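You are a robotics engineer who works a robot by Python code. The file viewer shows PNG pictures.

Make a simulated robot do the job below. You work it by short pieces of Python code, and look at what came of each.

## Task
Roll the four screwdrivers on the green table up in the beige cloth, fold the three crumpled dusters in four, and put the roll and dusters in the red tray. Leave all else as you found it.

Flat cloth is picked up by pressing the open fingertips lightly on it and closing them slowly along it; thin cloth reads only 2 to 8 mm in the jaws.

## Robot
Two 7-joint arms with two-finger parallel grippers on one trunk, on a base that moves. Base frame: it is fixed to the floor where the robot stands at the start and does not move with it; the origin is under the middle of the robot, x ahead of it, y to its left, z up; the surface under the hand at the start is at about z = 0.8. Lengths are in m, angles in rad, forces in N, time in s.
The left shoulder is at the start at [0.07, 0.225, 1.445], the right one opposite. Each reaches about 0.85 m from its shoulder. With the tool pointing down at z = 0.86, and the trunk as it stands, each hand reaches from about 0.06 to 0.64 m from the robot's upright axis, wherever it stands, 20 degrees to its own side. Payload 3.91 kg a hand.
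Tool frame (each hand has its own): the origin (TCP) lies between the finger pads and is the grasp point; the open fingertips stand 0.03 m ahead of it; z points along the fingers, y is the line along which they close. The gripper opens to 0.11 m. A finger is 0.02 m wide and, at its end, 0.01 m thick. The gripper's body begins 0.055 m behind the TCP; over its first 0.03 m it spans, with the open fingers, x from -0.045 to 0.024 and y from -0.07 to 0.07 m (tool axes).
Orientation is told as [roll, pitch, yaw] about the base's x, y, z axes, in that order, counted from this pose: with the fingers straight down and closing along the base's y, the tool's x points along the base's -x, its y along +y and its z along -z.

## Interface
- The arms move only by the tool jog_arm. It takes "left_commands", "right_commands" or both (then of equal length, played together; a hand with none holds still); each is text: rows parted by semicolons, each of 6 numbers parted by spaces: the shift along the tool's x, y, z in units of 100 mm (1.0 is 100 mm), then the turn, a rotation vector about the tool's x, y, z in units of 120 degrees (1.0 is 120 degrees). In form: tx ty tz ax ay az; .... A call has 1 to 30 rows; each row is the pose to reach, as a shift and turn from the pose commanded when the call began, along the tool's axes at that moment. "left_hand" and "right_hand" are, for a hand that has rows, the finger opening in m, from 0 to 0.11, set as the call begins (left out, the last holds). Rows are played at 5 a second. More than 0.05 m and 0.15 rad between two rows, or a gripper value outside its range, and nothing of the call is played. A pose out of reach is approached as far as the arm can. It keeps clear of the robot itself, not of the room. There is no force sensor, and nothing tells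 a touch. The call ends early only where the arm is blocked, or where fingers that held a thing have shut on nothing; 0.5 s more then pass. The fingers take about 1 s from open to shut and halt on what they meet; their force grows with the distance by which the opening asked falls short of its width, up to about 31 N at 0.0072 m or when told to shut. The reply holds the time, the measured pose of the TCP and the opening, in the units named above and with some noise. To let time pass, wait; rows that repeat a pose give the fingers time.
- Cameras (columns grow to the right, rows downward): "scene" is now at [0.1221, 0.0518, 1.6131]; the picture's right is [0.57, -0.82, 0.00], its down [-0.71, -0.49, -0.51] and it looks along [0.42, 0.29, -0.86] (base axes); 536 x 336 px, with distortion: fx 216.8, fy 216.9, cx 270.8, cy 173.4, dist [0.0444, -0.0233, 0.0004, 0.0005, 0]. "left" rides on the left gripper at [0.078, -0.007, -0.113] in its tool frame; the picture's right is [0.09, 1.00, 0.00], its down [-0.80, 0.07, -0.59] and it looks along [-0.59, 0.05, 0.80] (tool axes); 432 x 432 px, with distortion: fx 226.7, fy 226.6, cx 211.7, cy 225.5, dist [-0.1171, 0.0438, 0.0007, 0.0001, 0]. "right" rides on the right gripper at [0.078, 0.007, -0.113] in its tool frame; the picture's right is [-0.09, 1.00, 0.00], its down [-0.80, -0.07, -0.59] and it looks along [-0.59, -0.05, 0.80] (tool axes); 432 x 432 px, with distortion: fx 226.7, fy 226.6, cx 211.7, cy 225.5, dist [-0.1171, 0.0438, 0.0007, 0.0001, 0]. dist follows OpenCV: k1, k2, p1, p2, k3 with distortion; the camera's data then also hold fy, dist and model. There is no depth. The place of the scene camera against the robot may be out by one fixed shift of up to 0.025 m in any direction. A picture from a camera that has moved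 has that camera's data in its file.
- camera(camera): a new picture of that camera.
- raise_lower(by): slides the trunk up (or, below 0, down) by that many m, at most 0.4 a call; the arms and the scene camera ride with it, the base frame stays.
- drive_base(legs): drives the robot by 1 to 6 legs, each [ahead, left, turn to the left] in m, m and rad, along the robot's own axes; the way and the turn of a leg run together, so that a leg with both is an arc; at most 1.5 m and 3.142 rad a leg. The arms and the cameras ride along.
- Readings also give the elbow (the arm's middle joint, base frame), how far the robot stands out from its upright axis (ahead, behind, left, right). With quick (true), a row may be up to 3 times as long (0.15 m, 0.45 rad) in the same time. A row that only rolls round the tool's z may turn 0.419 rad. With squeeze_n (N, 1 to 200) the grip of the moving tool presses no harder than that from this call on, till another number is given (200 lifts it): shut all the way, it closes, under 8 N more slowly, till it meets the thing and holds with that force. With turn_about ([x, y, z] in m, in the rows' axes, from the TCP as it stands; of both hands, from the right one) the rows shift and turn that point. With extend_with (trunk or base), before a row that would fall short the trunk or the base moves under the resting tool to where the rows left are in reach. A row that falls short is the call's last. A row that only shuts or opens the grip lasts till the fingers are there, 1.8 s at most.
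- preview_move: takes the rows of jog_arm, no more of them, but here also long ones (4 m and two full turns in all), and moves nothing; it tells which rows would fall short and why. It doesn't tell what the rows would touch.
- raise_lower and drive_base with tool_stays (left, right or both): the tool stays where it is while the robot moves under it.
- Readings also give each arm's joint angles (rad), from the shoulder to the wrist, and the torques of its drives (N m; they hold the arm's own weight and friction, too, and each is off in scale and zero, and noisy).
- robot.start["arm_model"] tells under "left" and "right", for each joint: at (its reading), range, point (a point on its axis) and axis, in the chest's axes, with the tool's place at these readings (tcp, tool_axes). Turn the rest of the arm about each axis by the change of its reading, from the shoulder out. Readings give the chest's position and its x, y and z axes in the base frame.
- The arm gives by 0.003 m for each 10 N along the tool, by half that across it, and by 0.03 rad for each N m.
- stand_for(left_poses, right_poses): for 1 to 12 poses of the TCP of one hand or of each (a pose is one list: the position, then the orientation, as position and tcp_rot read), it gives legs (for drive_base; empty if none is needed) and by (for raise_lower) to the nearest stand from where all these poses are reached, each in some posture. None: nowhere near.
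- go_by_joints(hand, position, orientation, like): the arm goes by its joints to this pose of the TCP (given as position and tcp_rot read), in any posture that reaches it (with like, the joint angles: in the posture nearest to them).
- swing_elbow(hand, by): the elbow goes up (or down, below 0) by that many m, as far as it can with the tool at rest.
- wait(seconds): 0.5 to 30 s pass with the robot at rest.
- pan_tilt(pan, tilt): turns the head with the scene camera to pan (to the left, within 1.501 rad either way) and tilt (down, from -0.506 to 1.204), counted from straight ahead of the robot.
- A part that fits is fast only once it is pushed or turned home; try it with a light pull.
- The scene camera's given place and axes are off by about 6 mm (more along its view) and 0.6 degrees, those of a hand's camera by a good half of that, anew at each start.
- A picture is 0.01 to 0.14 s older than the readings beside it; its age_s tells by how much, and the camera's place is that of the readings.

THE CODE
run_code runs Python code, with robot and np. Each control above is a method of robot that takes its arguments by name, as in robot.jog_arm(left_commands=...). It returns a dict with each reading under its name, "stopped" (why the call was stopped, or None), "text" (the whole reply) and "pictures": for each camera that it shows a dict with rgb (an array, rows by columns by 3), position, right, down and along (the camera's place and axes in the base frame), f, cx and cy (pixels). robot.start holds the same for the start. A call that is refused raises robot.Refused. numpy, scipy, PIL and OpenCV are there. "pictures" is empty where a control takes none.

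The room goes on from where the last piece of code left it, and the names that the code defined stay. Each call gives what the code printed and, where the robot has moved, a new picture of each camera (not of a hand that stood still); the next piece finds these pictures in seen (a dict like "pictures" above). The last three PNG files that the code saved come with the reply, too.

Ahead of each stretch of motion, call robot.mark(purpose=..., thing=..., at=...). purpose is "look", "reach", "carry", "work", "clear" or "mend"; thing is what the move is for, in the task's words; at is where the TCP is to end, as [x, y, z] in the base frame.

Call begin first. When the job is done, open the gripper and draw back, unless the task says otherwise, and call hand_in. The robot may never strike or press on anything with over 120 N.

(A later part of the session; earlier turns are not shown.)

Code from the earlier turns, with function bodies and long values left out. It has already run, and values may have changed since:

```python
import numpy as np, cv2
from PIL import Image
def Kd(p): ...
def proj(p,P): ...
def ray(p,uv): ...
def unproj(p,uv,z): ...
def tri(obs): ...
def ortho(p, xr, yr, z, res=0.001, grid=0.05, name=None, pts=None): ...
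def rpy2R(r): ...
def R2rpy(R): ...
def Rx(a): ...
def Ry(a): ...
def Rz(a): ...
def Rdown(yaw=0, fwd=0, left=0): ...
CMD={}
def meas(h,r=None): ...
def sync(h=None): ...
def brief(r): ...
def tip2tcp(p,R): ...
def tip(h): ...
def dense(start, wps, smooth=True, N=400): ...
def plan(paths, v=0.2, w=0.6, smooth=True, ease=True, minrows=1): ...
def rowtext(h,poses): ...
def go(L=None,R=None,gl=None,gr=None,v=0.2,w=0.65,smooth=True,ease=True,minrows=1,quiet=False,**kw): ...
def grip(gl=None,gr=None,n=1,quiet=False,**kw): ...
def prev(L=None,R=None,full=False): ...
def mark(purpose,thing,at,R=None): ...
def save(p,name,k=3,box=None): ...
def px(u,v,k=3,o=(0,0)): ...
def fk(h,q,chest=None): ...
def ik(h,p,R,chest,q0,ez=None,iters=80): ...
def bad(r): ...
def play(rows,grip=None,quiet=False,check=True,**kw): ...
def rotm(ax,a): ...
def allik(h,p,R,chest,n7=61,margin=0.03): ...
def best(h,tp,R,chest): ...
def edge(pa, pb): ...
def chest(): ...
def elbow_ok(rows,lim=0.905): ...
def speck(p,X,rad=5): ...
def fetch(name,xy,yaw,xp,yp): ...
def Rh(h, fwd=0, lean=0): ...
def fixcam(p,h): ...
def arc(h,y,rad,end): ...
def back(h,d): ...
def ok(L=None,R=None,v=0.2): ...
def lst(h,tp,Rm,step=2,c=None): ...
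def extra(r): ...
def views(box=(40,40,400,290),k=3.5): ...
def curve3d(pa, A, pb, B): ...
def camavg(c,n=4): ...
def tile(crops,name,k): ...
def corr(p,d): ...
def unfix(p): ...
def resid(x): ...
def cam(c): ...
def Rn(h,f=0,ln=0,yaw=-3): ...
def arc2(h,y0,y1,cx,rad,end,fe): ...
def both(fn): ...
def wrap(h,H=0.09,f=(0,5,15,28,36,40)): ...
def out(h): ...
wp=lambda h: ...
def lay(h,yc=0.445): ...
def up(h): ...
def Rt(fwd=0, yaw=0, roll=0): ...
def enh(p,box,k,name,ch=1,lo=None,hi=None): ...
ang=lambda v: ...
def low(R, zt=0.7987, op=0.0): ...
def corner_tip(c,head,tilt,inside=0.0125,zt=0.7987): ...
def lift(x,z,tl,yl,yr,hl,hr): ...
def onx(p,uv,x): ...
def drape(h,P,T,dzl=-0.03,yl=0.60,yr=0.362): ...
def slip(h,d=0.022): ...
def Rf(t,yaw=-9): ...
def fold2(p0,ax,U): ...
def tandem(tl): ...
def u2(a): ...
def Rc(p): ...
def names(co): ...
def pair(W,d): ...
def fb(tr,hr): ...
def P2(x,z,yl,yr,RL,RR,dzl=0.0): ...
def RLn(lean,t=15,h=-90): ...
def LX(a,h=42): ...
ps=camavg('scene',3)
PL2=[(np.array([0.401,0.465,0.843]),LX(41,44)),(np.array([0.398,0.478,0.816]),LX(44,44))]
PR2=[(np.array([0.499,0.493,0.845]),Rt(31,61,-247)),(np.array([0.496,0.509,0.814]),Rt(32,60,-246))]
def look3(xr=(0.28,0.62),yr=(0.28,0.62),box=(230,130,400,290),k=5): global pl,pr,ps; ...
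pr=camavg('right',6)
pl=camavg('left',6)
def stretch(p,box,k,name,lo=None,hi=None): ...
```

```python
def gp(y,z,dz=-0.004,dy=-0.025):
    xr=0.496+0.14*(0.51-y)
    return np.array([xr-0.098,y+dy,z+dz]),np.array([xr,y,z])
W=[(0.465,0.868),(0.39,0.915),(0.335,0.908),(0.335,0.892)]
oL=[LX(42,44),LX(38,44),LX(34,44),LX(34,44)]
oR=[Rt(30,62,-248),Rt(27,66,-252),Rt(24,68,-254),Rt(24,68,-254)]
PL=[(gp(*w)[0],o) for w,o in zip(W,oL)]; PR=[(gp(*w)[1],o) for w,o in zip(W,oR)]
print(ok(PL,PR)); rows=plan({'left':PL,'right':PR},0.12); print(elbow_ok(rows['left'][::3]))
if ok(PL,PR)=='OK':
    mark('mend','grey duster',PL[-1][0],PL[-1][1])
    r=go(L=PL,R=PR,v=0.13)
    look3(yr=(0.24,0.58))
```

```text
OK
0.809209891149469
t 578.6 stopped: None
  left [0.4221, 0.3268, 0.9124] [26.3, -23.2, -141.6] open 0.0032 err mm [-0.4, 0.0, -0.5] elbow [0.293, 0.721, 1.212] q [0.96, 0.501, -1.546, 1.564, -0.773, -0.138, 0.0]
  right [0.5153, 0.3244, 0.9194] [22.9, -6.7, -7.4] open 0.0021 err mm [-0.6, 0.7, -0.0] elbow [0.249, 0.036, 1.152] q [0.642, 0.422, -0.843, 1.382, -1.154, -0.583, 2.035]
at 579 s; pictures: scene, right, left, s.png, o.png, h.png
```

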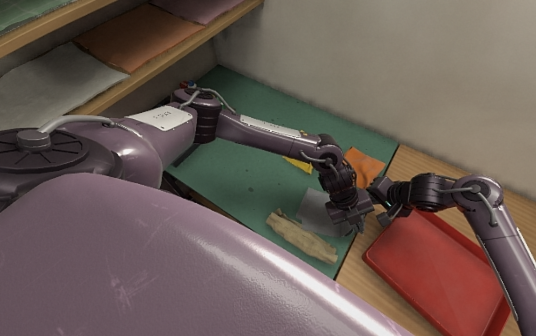

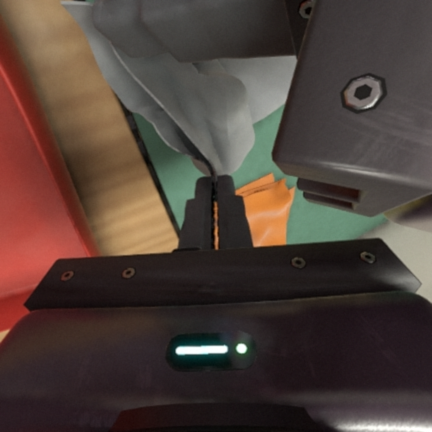

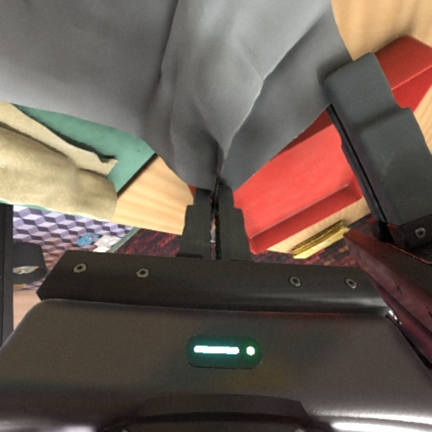

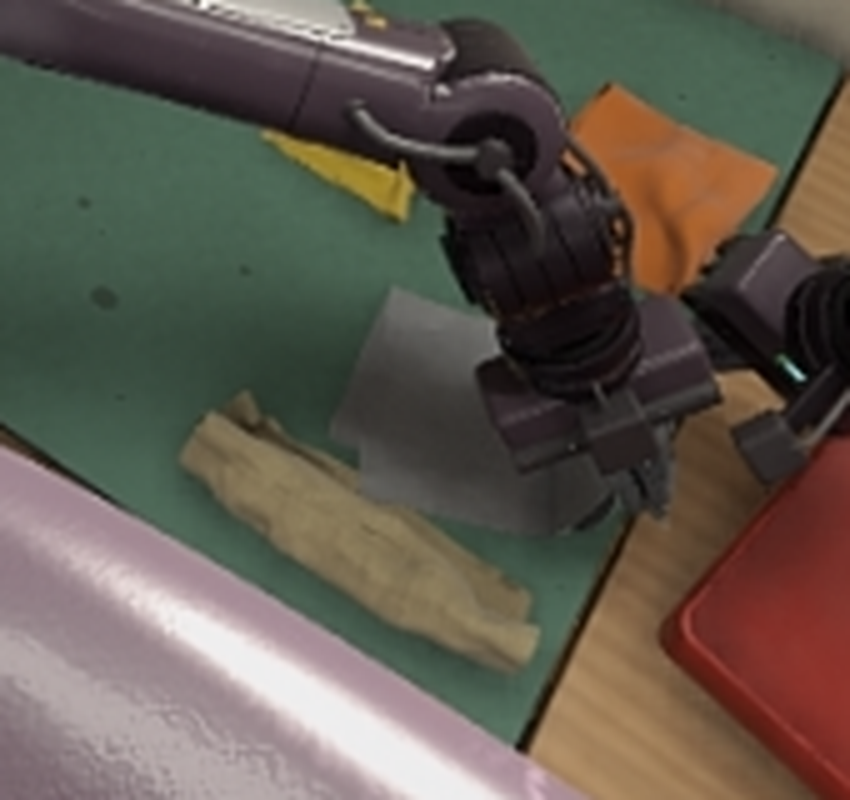

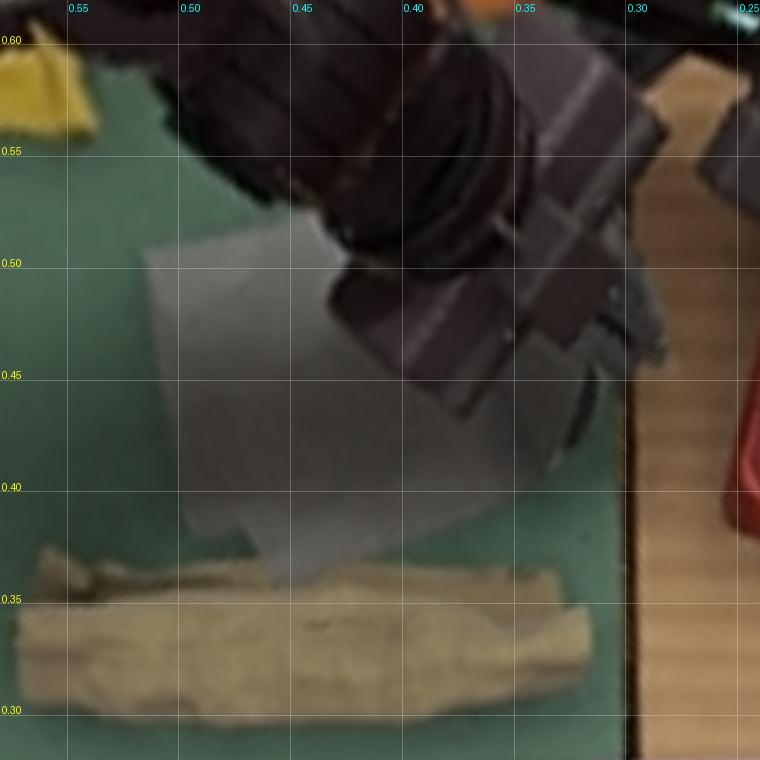

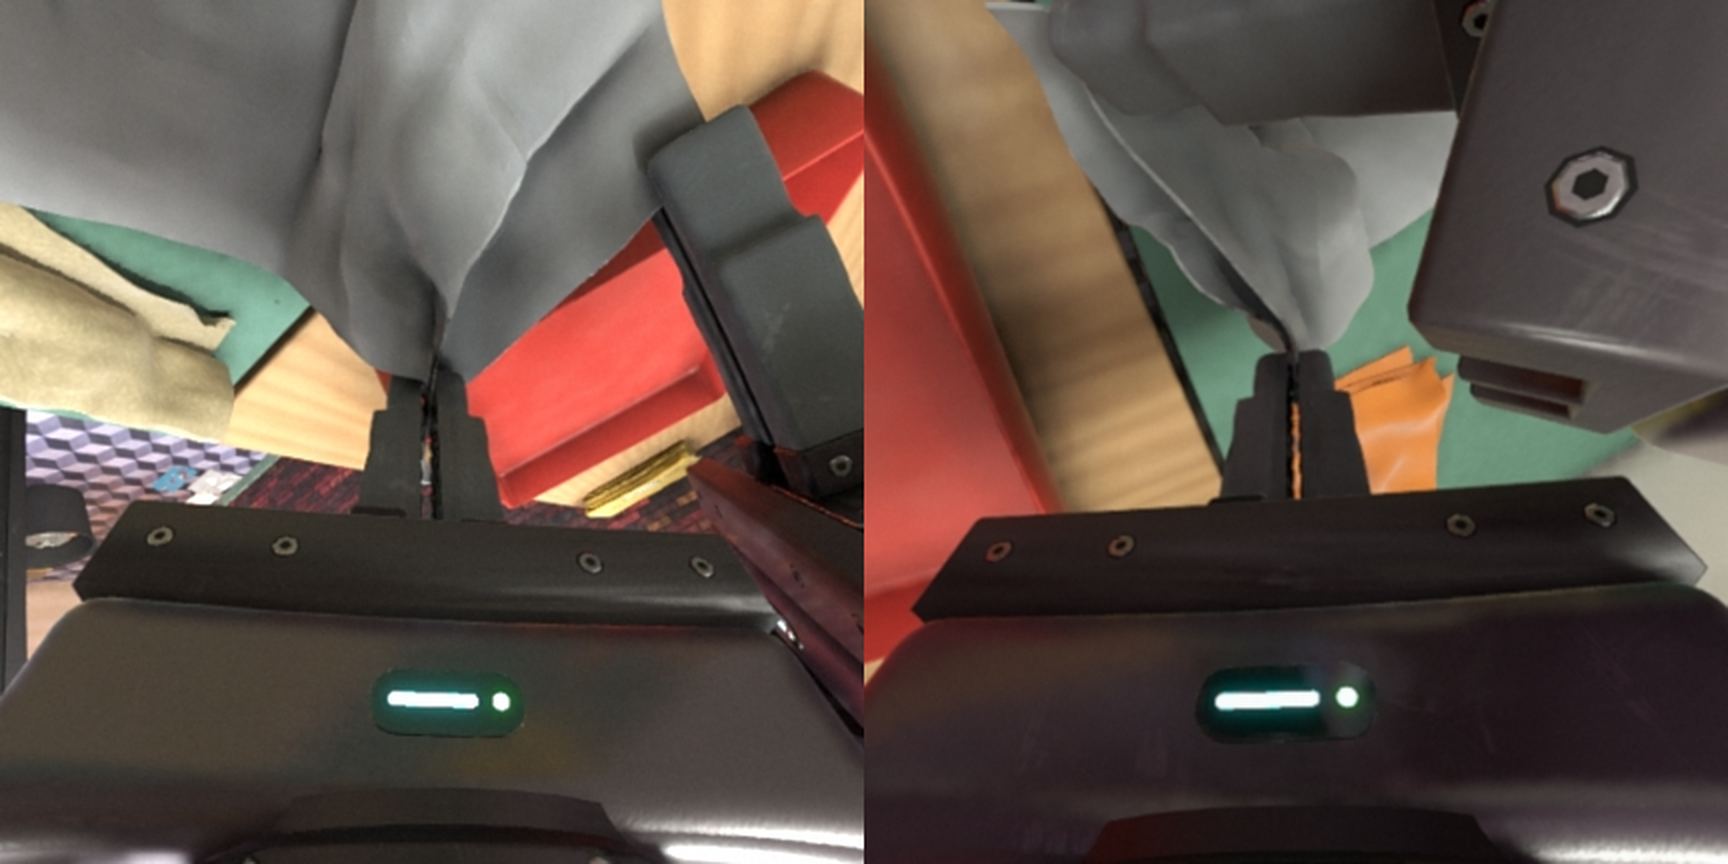

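```python
W=[(0.372,0.880),(0.435,0.862)]
oL=[LX(38,44),LX(43,44)]
oR=[Rt(25,66,-252),Rt(28,63,-249)]
PL=[(gp(*w)[0],o) for w,o in zip(W,oL)]; PR=[(gp(*w)[1],o) for w,o in zip(W,oR)]
print(ok(PL,PR))
mark('work','grey duster',PL[-1][0],PL[-1][1])
r=go(L=PL,R=PR,v=0.10)
look3(yr=(0.24,0.58))
```

```text
OK
t 580.4 stopped: None
  left [0.4085, 0.4301, 0.8791] [33.8, -28.5, -144.8] open 0.0032 err mm [0.0, -0.4, -0.8] elbow [0.239, 0.794, 1.22] q [0.855, 0.791, -1.571, 1.592, -0.59, 0.131, -0.227]
  right [0.5, 0.4232, 0.888] [25.9, -9.7, -8.0] open 0.0021 err mm [-0.1, 0.7, -0.5] elbow [0.25, 0.086, 1.133] q [0.614, 0.251, -0.986, 1.293, -0.881, -0.646, 1.953]
at 580 s; pictures: scene, right, left, s.png, o.png, h.png
```

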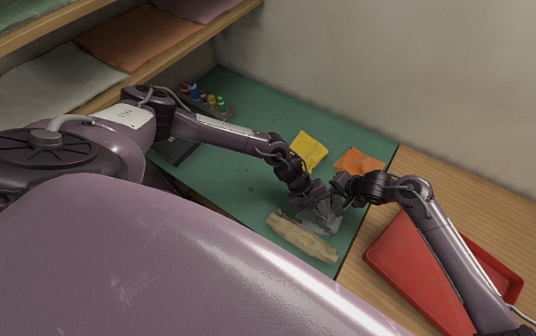

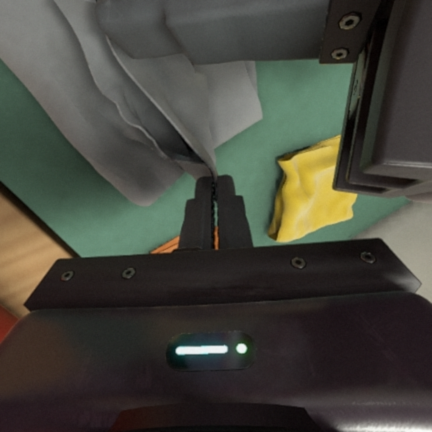

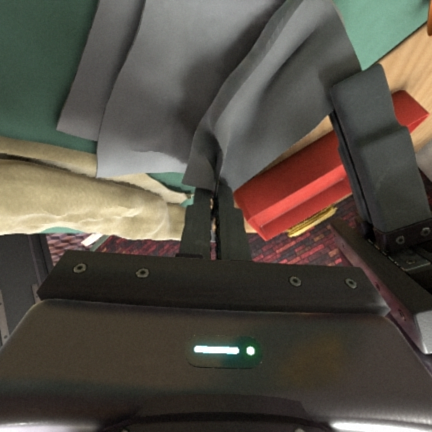

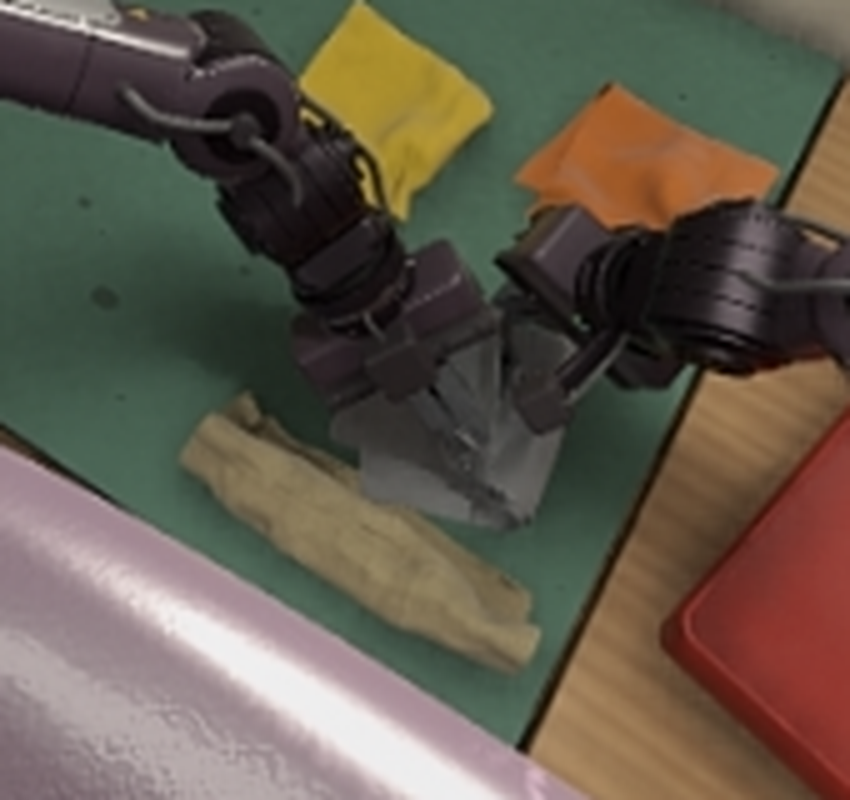

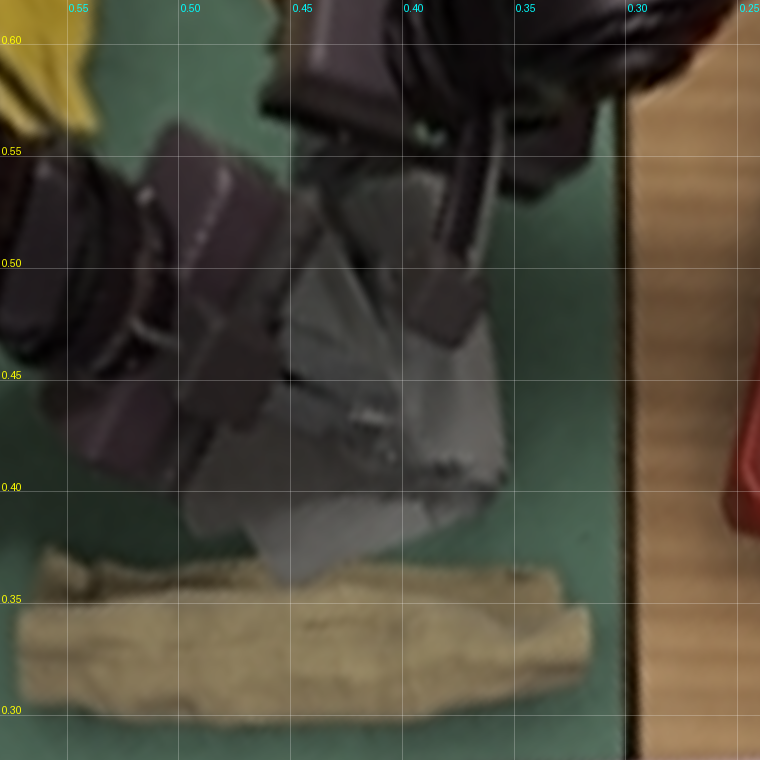

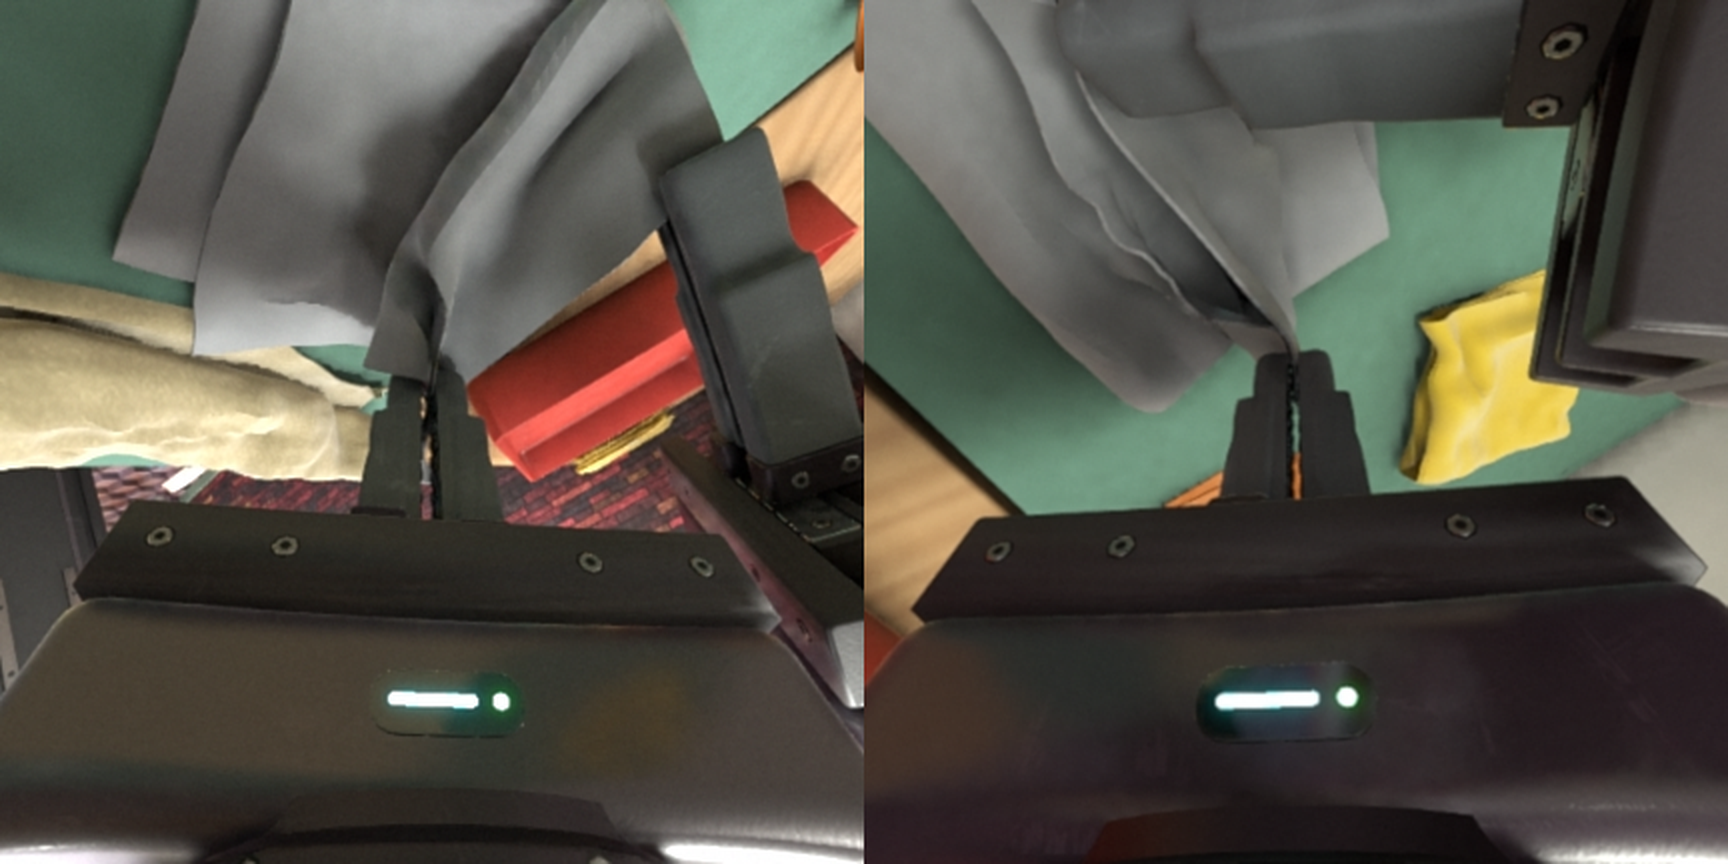

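```python
print(np.round(unproj(pr,((1155-864)/2,410/2),0.812),3), np.round(unproj(pr,((1389-864)/2,236/2),0.803),3), np.round(unproj(pl,(113/2,260/2),0.802),3), np.round(unproj(pl,(193/2,354/2),0.81),3))
PL=[(np.array([0.402,0.446,0.842]),LX(47,44))]; PR=[(np.array([0.500,0.474,0.846]),Rt(29,61,-247))]
print(ok(PL,PR))
mark('work','grey duster',PL[-1][0],PL[-1][1])
r=go(L=PL,R=PR,v=0.08)
look3(yr=(0.26,0.60))
```

```text
[[0.533 0.388 0.812]] [[0.5   0.515 0.803]] [[0.376 0.49  0.802]] [[0.355 0.455 0.81 ]]
OK
t 581.6 stopped: None
  left [0.4019, 0.468, 0.8616] [37.9, -30.5, -146.9] open 0.0032 err mm [-0.1, 0.1, -0.9] elbow [0.221, 0.809, 1.22] q [0.798, 0.859, -1.574, 1.534, -0.525, 0.276, -0.325]
  right [0.4922, 0.463, 0.8718] [26.6, -11.2, -8.5] open 0.0021 err mm [-0.7, 1.7, -0.4] elbow [0.248, 0.112, 1.127] q [0.602, 0.168, -1.047, 1.223, -0.747, -0.663, 1.894]
at 582 s; pictures: scene, right, left, s.png, o.png, h.png
```

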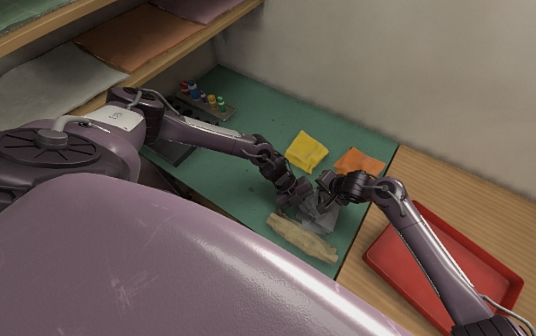

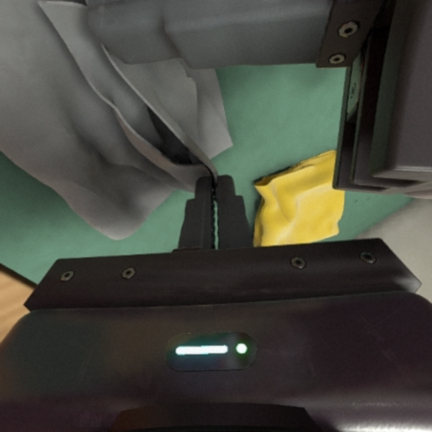

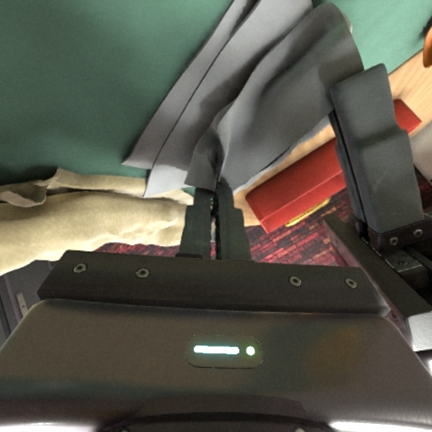

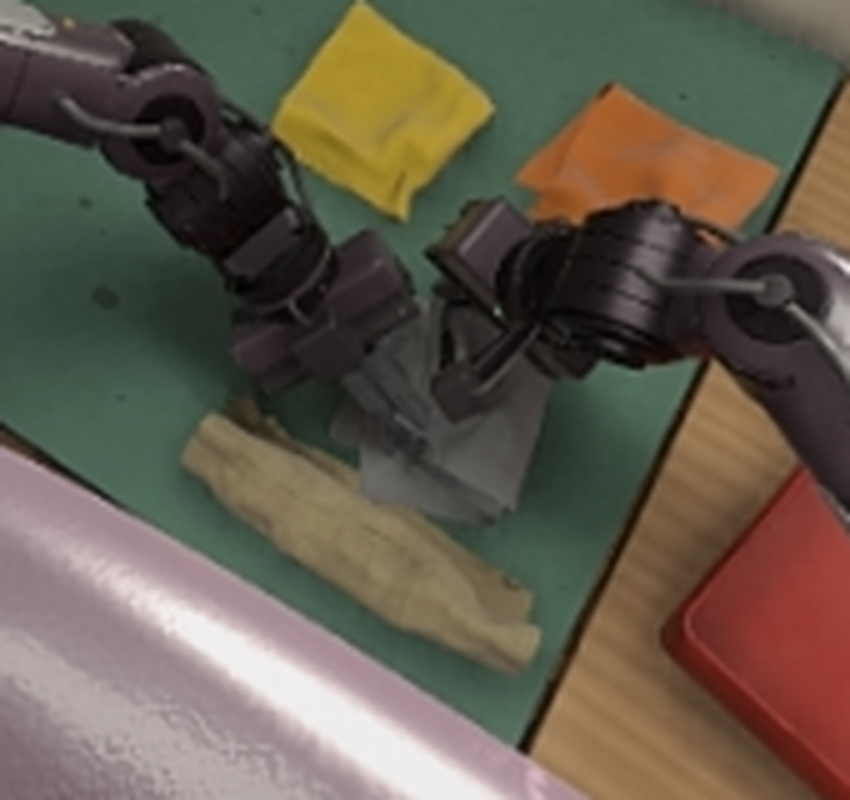

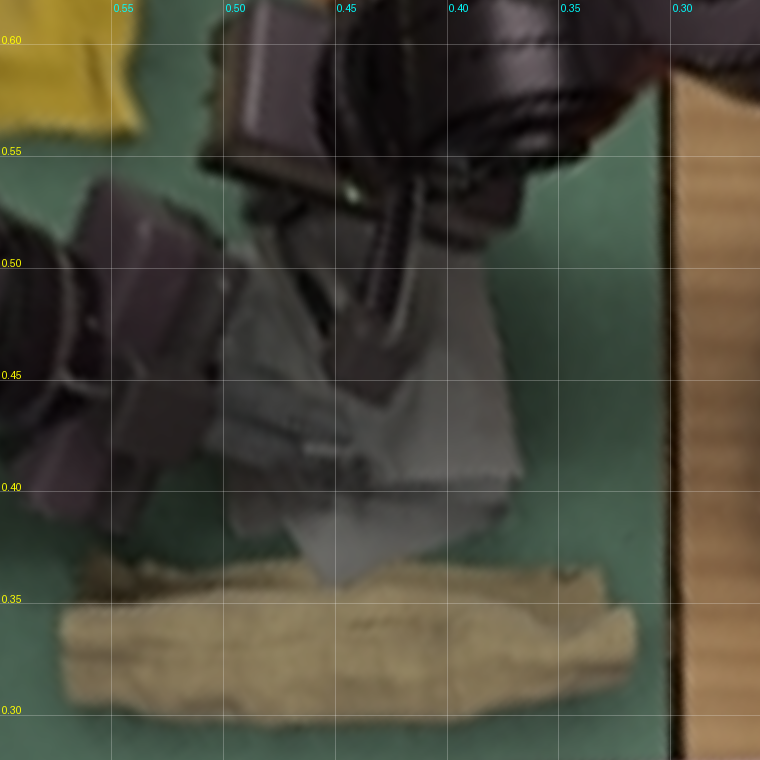

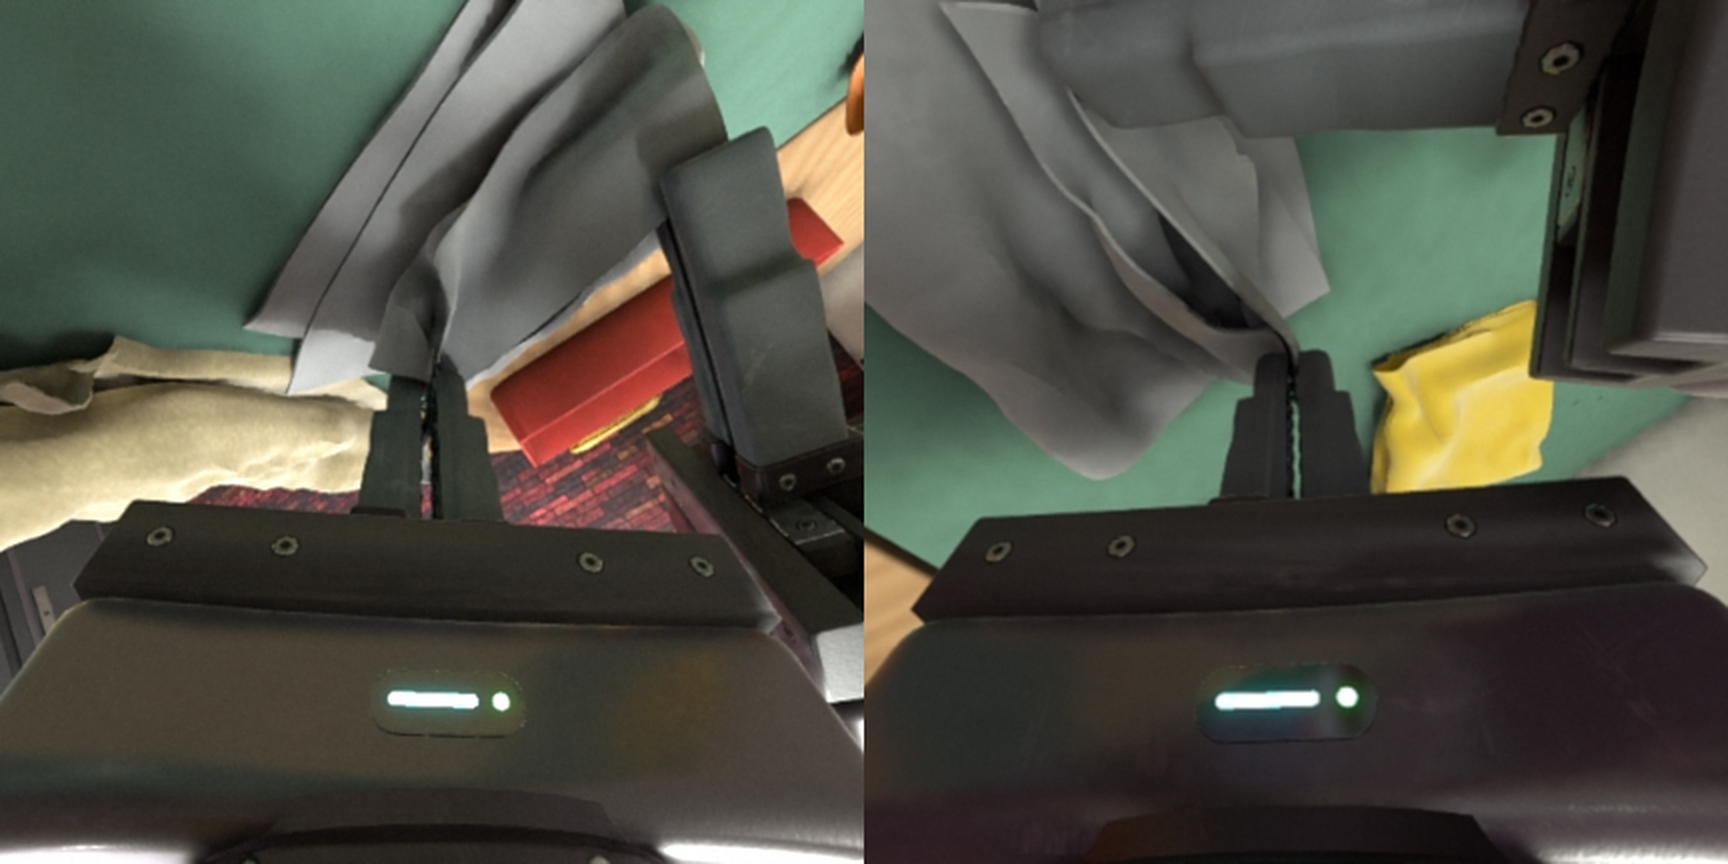

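```python
mark('clear','grey duster',tip('left')+[0,0.03,0.0],CMD['left'][1])
r=grip(gl=0.022,gr=0.028,n=2)
look3(yr=(0.26,0.60))
```

```text
t 582.5 stopped: None
  left [0.4021, 0.4682, 0.8618] [37.9, -30.6, -146.9] open 0.0223 err mm [0.1, 0.3, -0.7] elbow [0.221, 0.809, 1.22] q [0.799, 0.859, -1.574, 1.534, -0.527, 0.279, -0.325]
  right [0.4932, 0.4626, 0.8721] [26.6, -11.1, -8.5] open 0.0281 err mm [0.3, 1.3, -0.1] elbow [0.248, 0.112, 1.127] q [0.604, 0.166, -1.045, 1.22, -0.75, -0.663, 1.894]
at 583 s; pictures: scene, right, left, s.png, o.png, h.png
```

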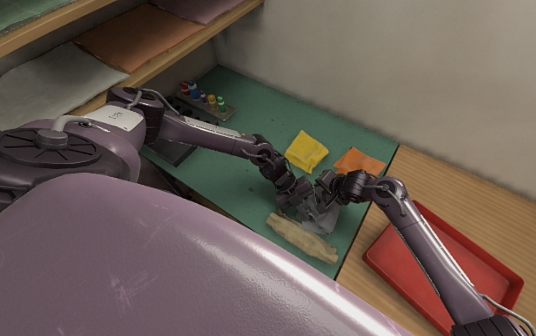

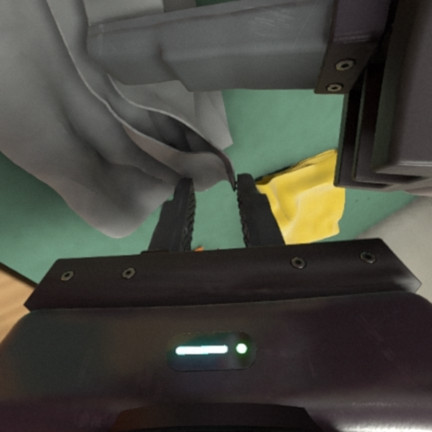

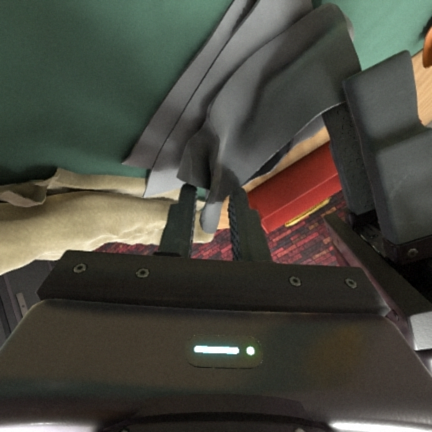

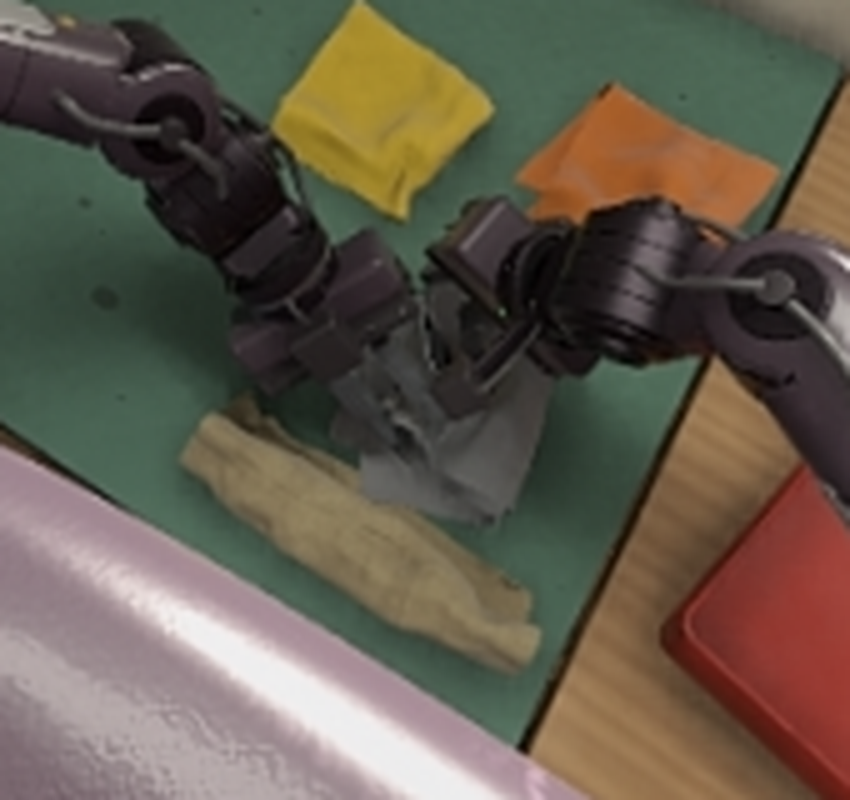

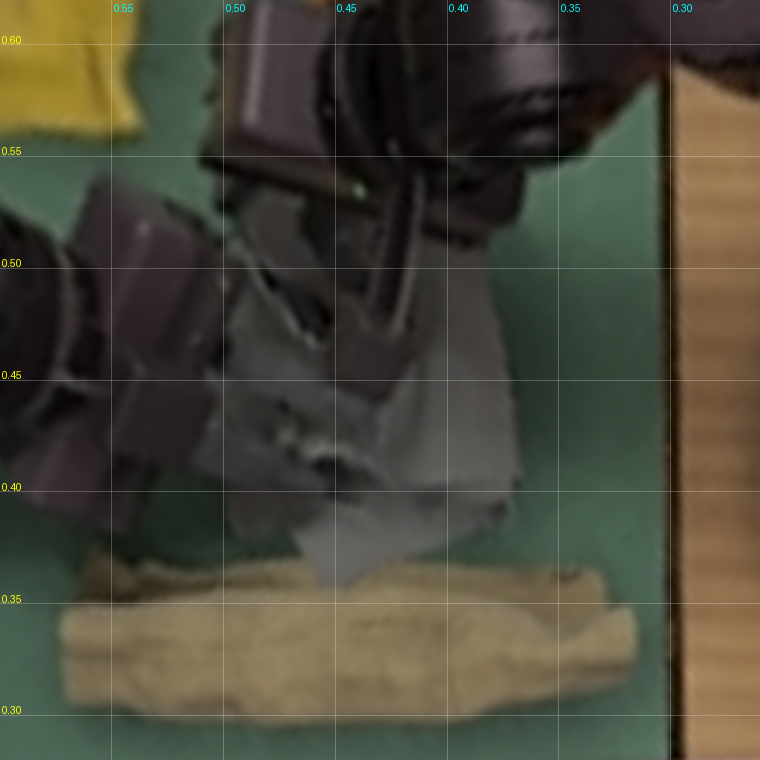

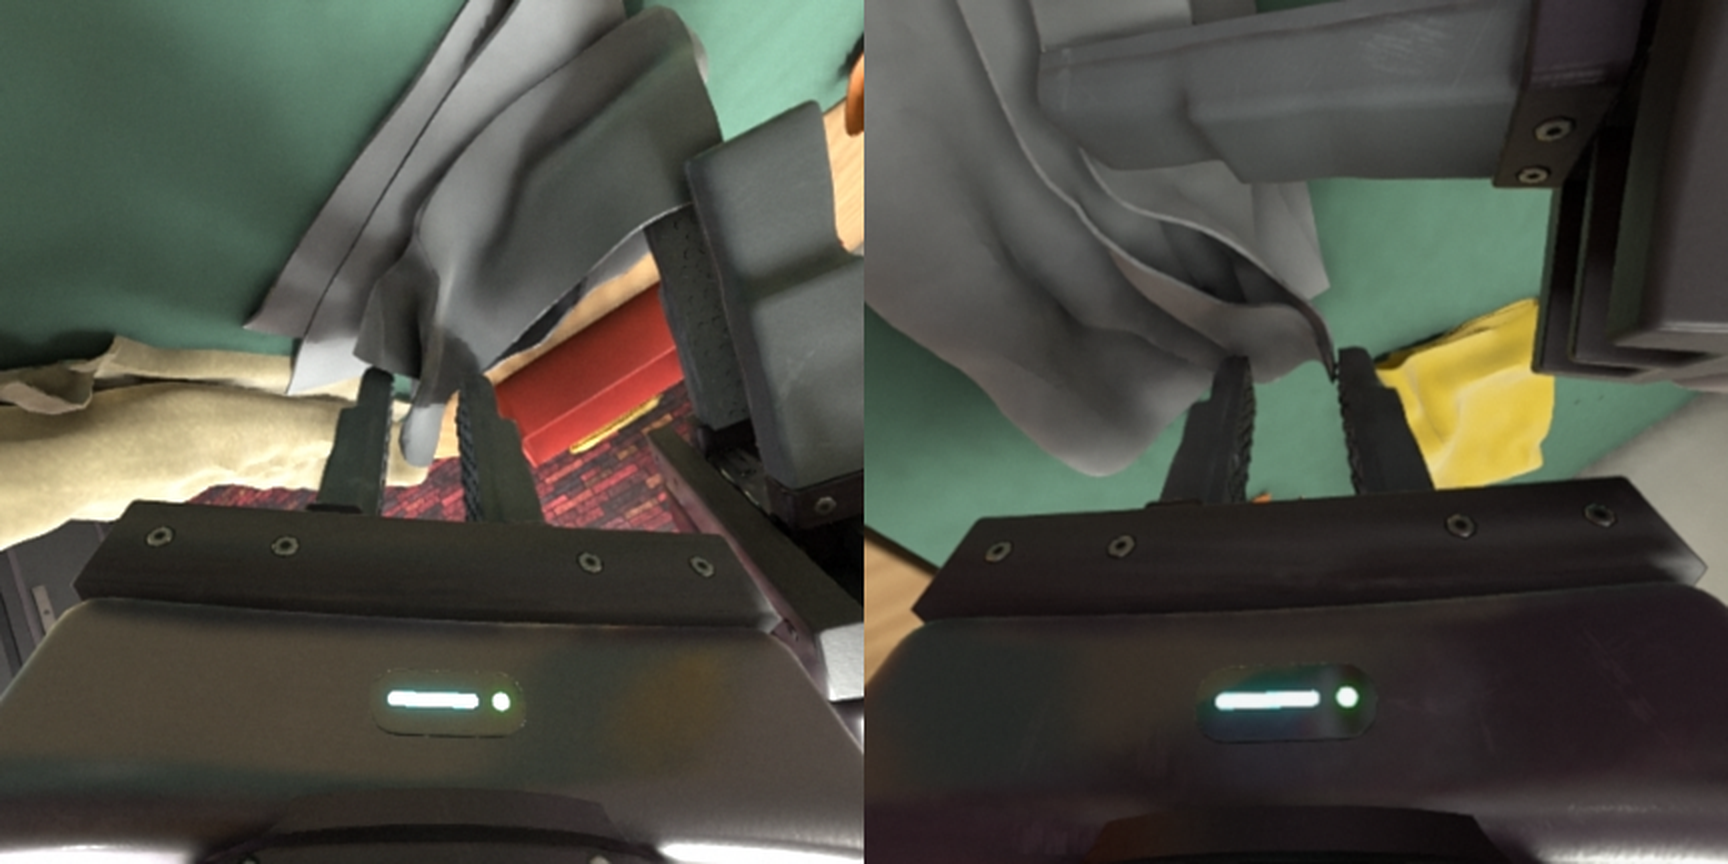

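```python
PL=[(np.array([0.397,0.495,0.858]),LX(47,44)),(np.array([0.392,0.555,0.885]),LX(44,44))]
PR=[(np.array([0.499,0.492,0.846]),Rt(30,61,-247)),(np.array([0.495,0.528,0.850]),Rt(34,60,-246))]
print(ok(PL,PR)); rows=plan({'left':PL,'right':PR},0.1); print(elbow_ok(rows['left'][::2]))
mark('clear','grey duster',PL[-1][0],PL[-1][1])
r=go(L=PL,R=PR,v=0.10)
look3(yr=(0.28,0.62))
```

```text
OK
0.85675325183692
t 584.6 stopped: None
  left [0.3922, 0.5761, 0.9055] [35.1, -29.1, -145.3] open 0.0223 err mm [0.2, 0.3, -1.1] elbow [0.177, 0.86, 1.275] q [0.859, 1.145, -1.548, 1.66, -0.646, 0.387, -0.389]
  right [0.4862, 0.5148, 0.8742] [31.4, -13.2, -9.4] open 0.0281 err mm [-0.4, 1.3, -0.7] elbow [0.244, 0.138, 1.122] q [0.586, 0.084, -1.094, 1.175, -0.597, -0.632, 1.829]
at 585 s; pictures: scene, right, left, s.png, o.png, h.png
```

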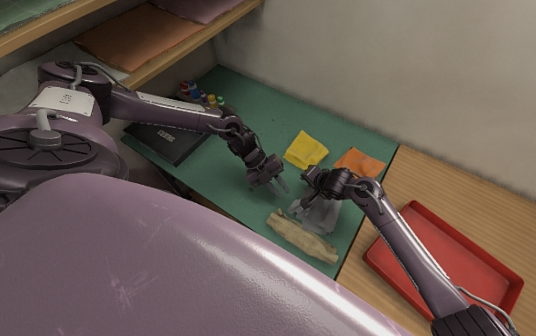

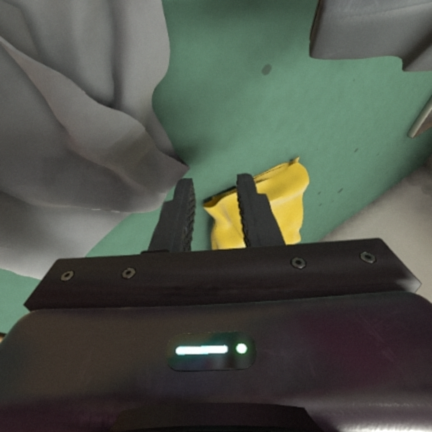

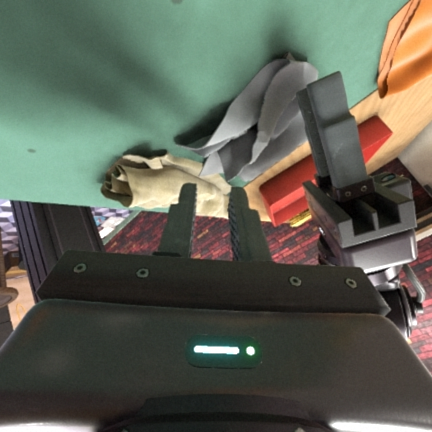

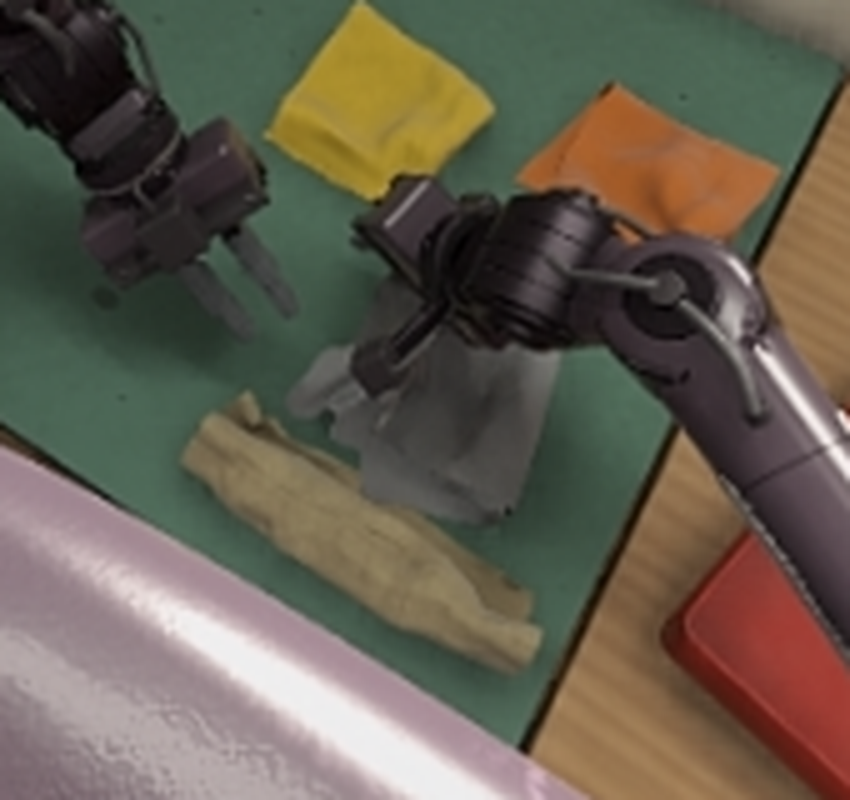

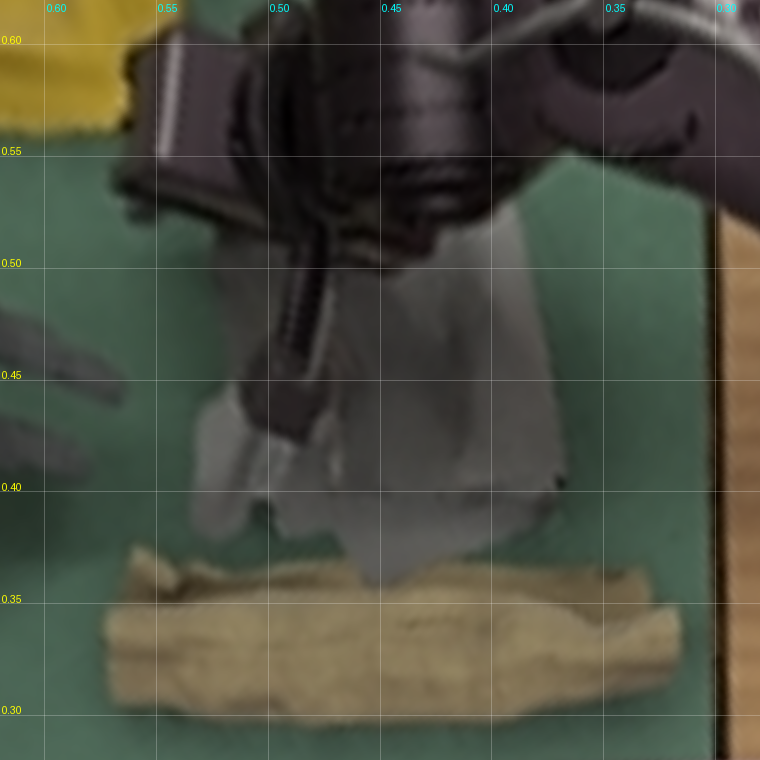

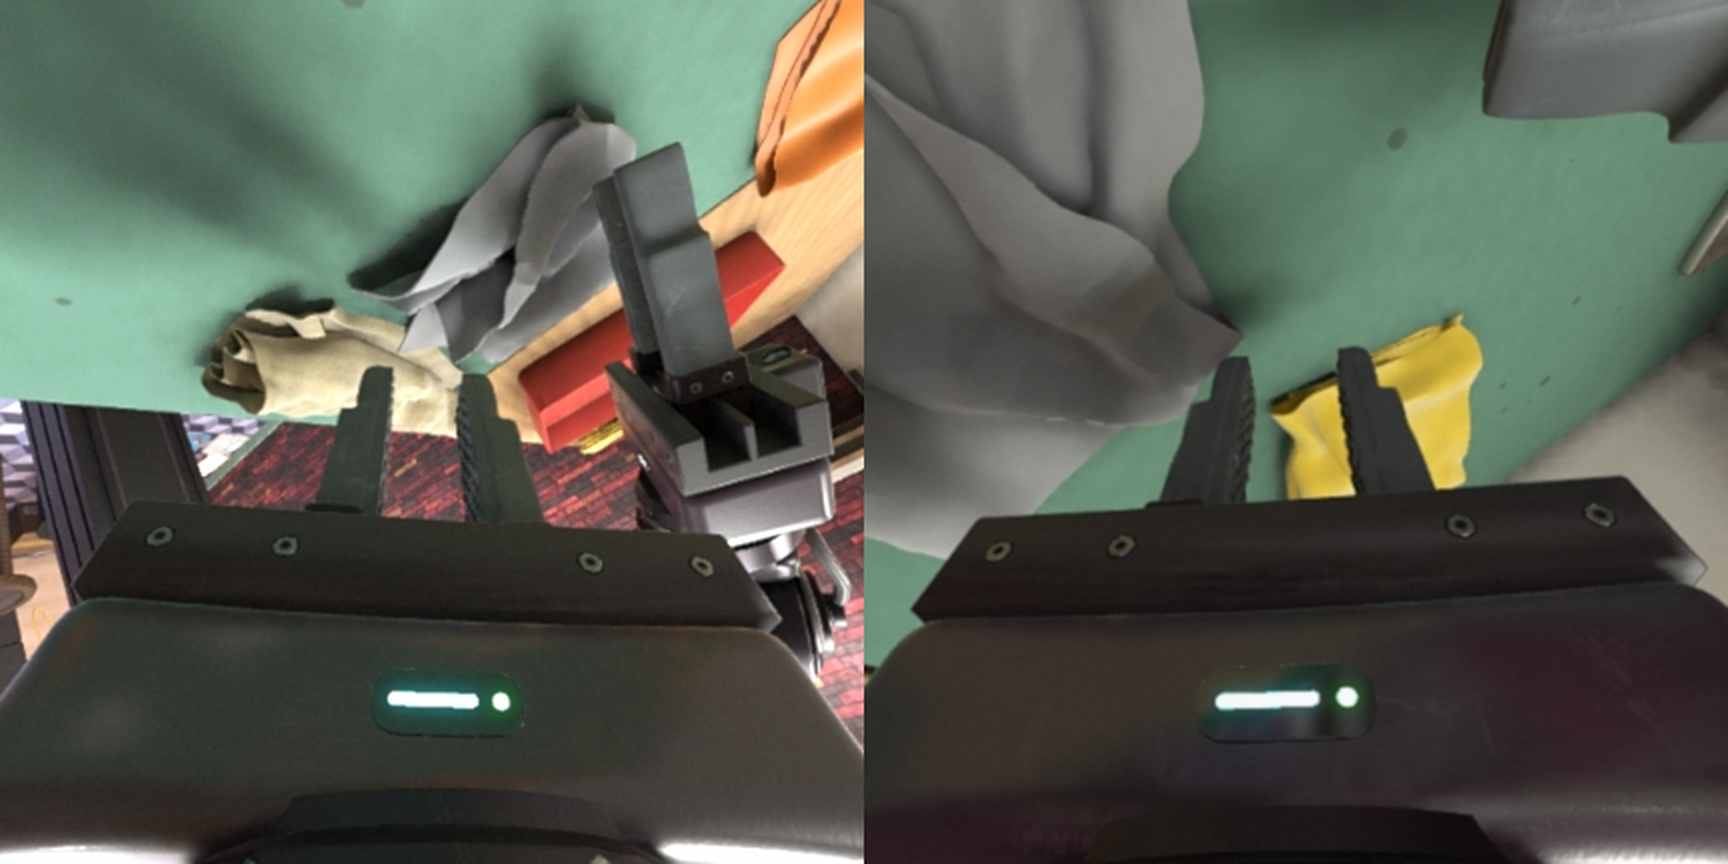

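```python
PR=[(np.array([0.493,0.525,0.885]),Rt(34,60,-246)),(np.array([0.51,0.44,0.93]),Rt(28,62,-248)),(np.array([0.54,0.35,0.93]),Rt(24,62,-248))]
print(ok(None,PR))
mark('clear','grey duster',PR[-1][0],PR[-1][1])
r=go(R=PR,v=0.18)
look3(yr=(0.28,0.62))
```

```text
OK
t 586.6 stopped: None
  left [0.3919, 0.5763, 0.9053] [35.1, -29.1, -145.3] open 0.0223 err mm [-0.1, 0.5, -1.3] elbow [0.177, 0.86, 1.275] q [0.857, 1.145, -1.548, 1.658, -0.644, 0.389, -0.391]
  right [0.5342, 0.3409, 0.9578] [22.1, -9.0, -7.4] open 0.0281 err mm [-0.1, 1.7, 0.4] elbow [0.262, 0.056, 1.154] q [0.681, 0.347, -0.763, 1.381, -1.251, -0.677, 2.07]
at 587 s; pictures: scene, right, s.png, o.png, h.png
```

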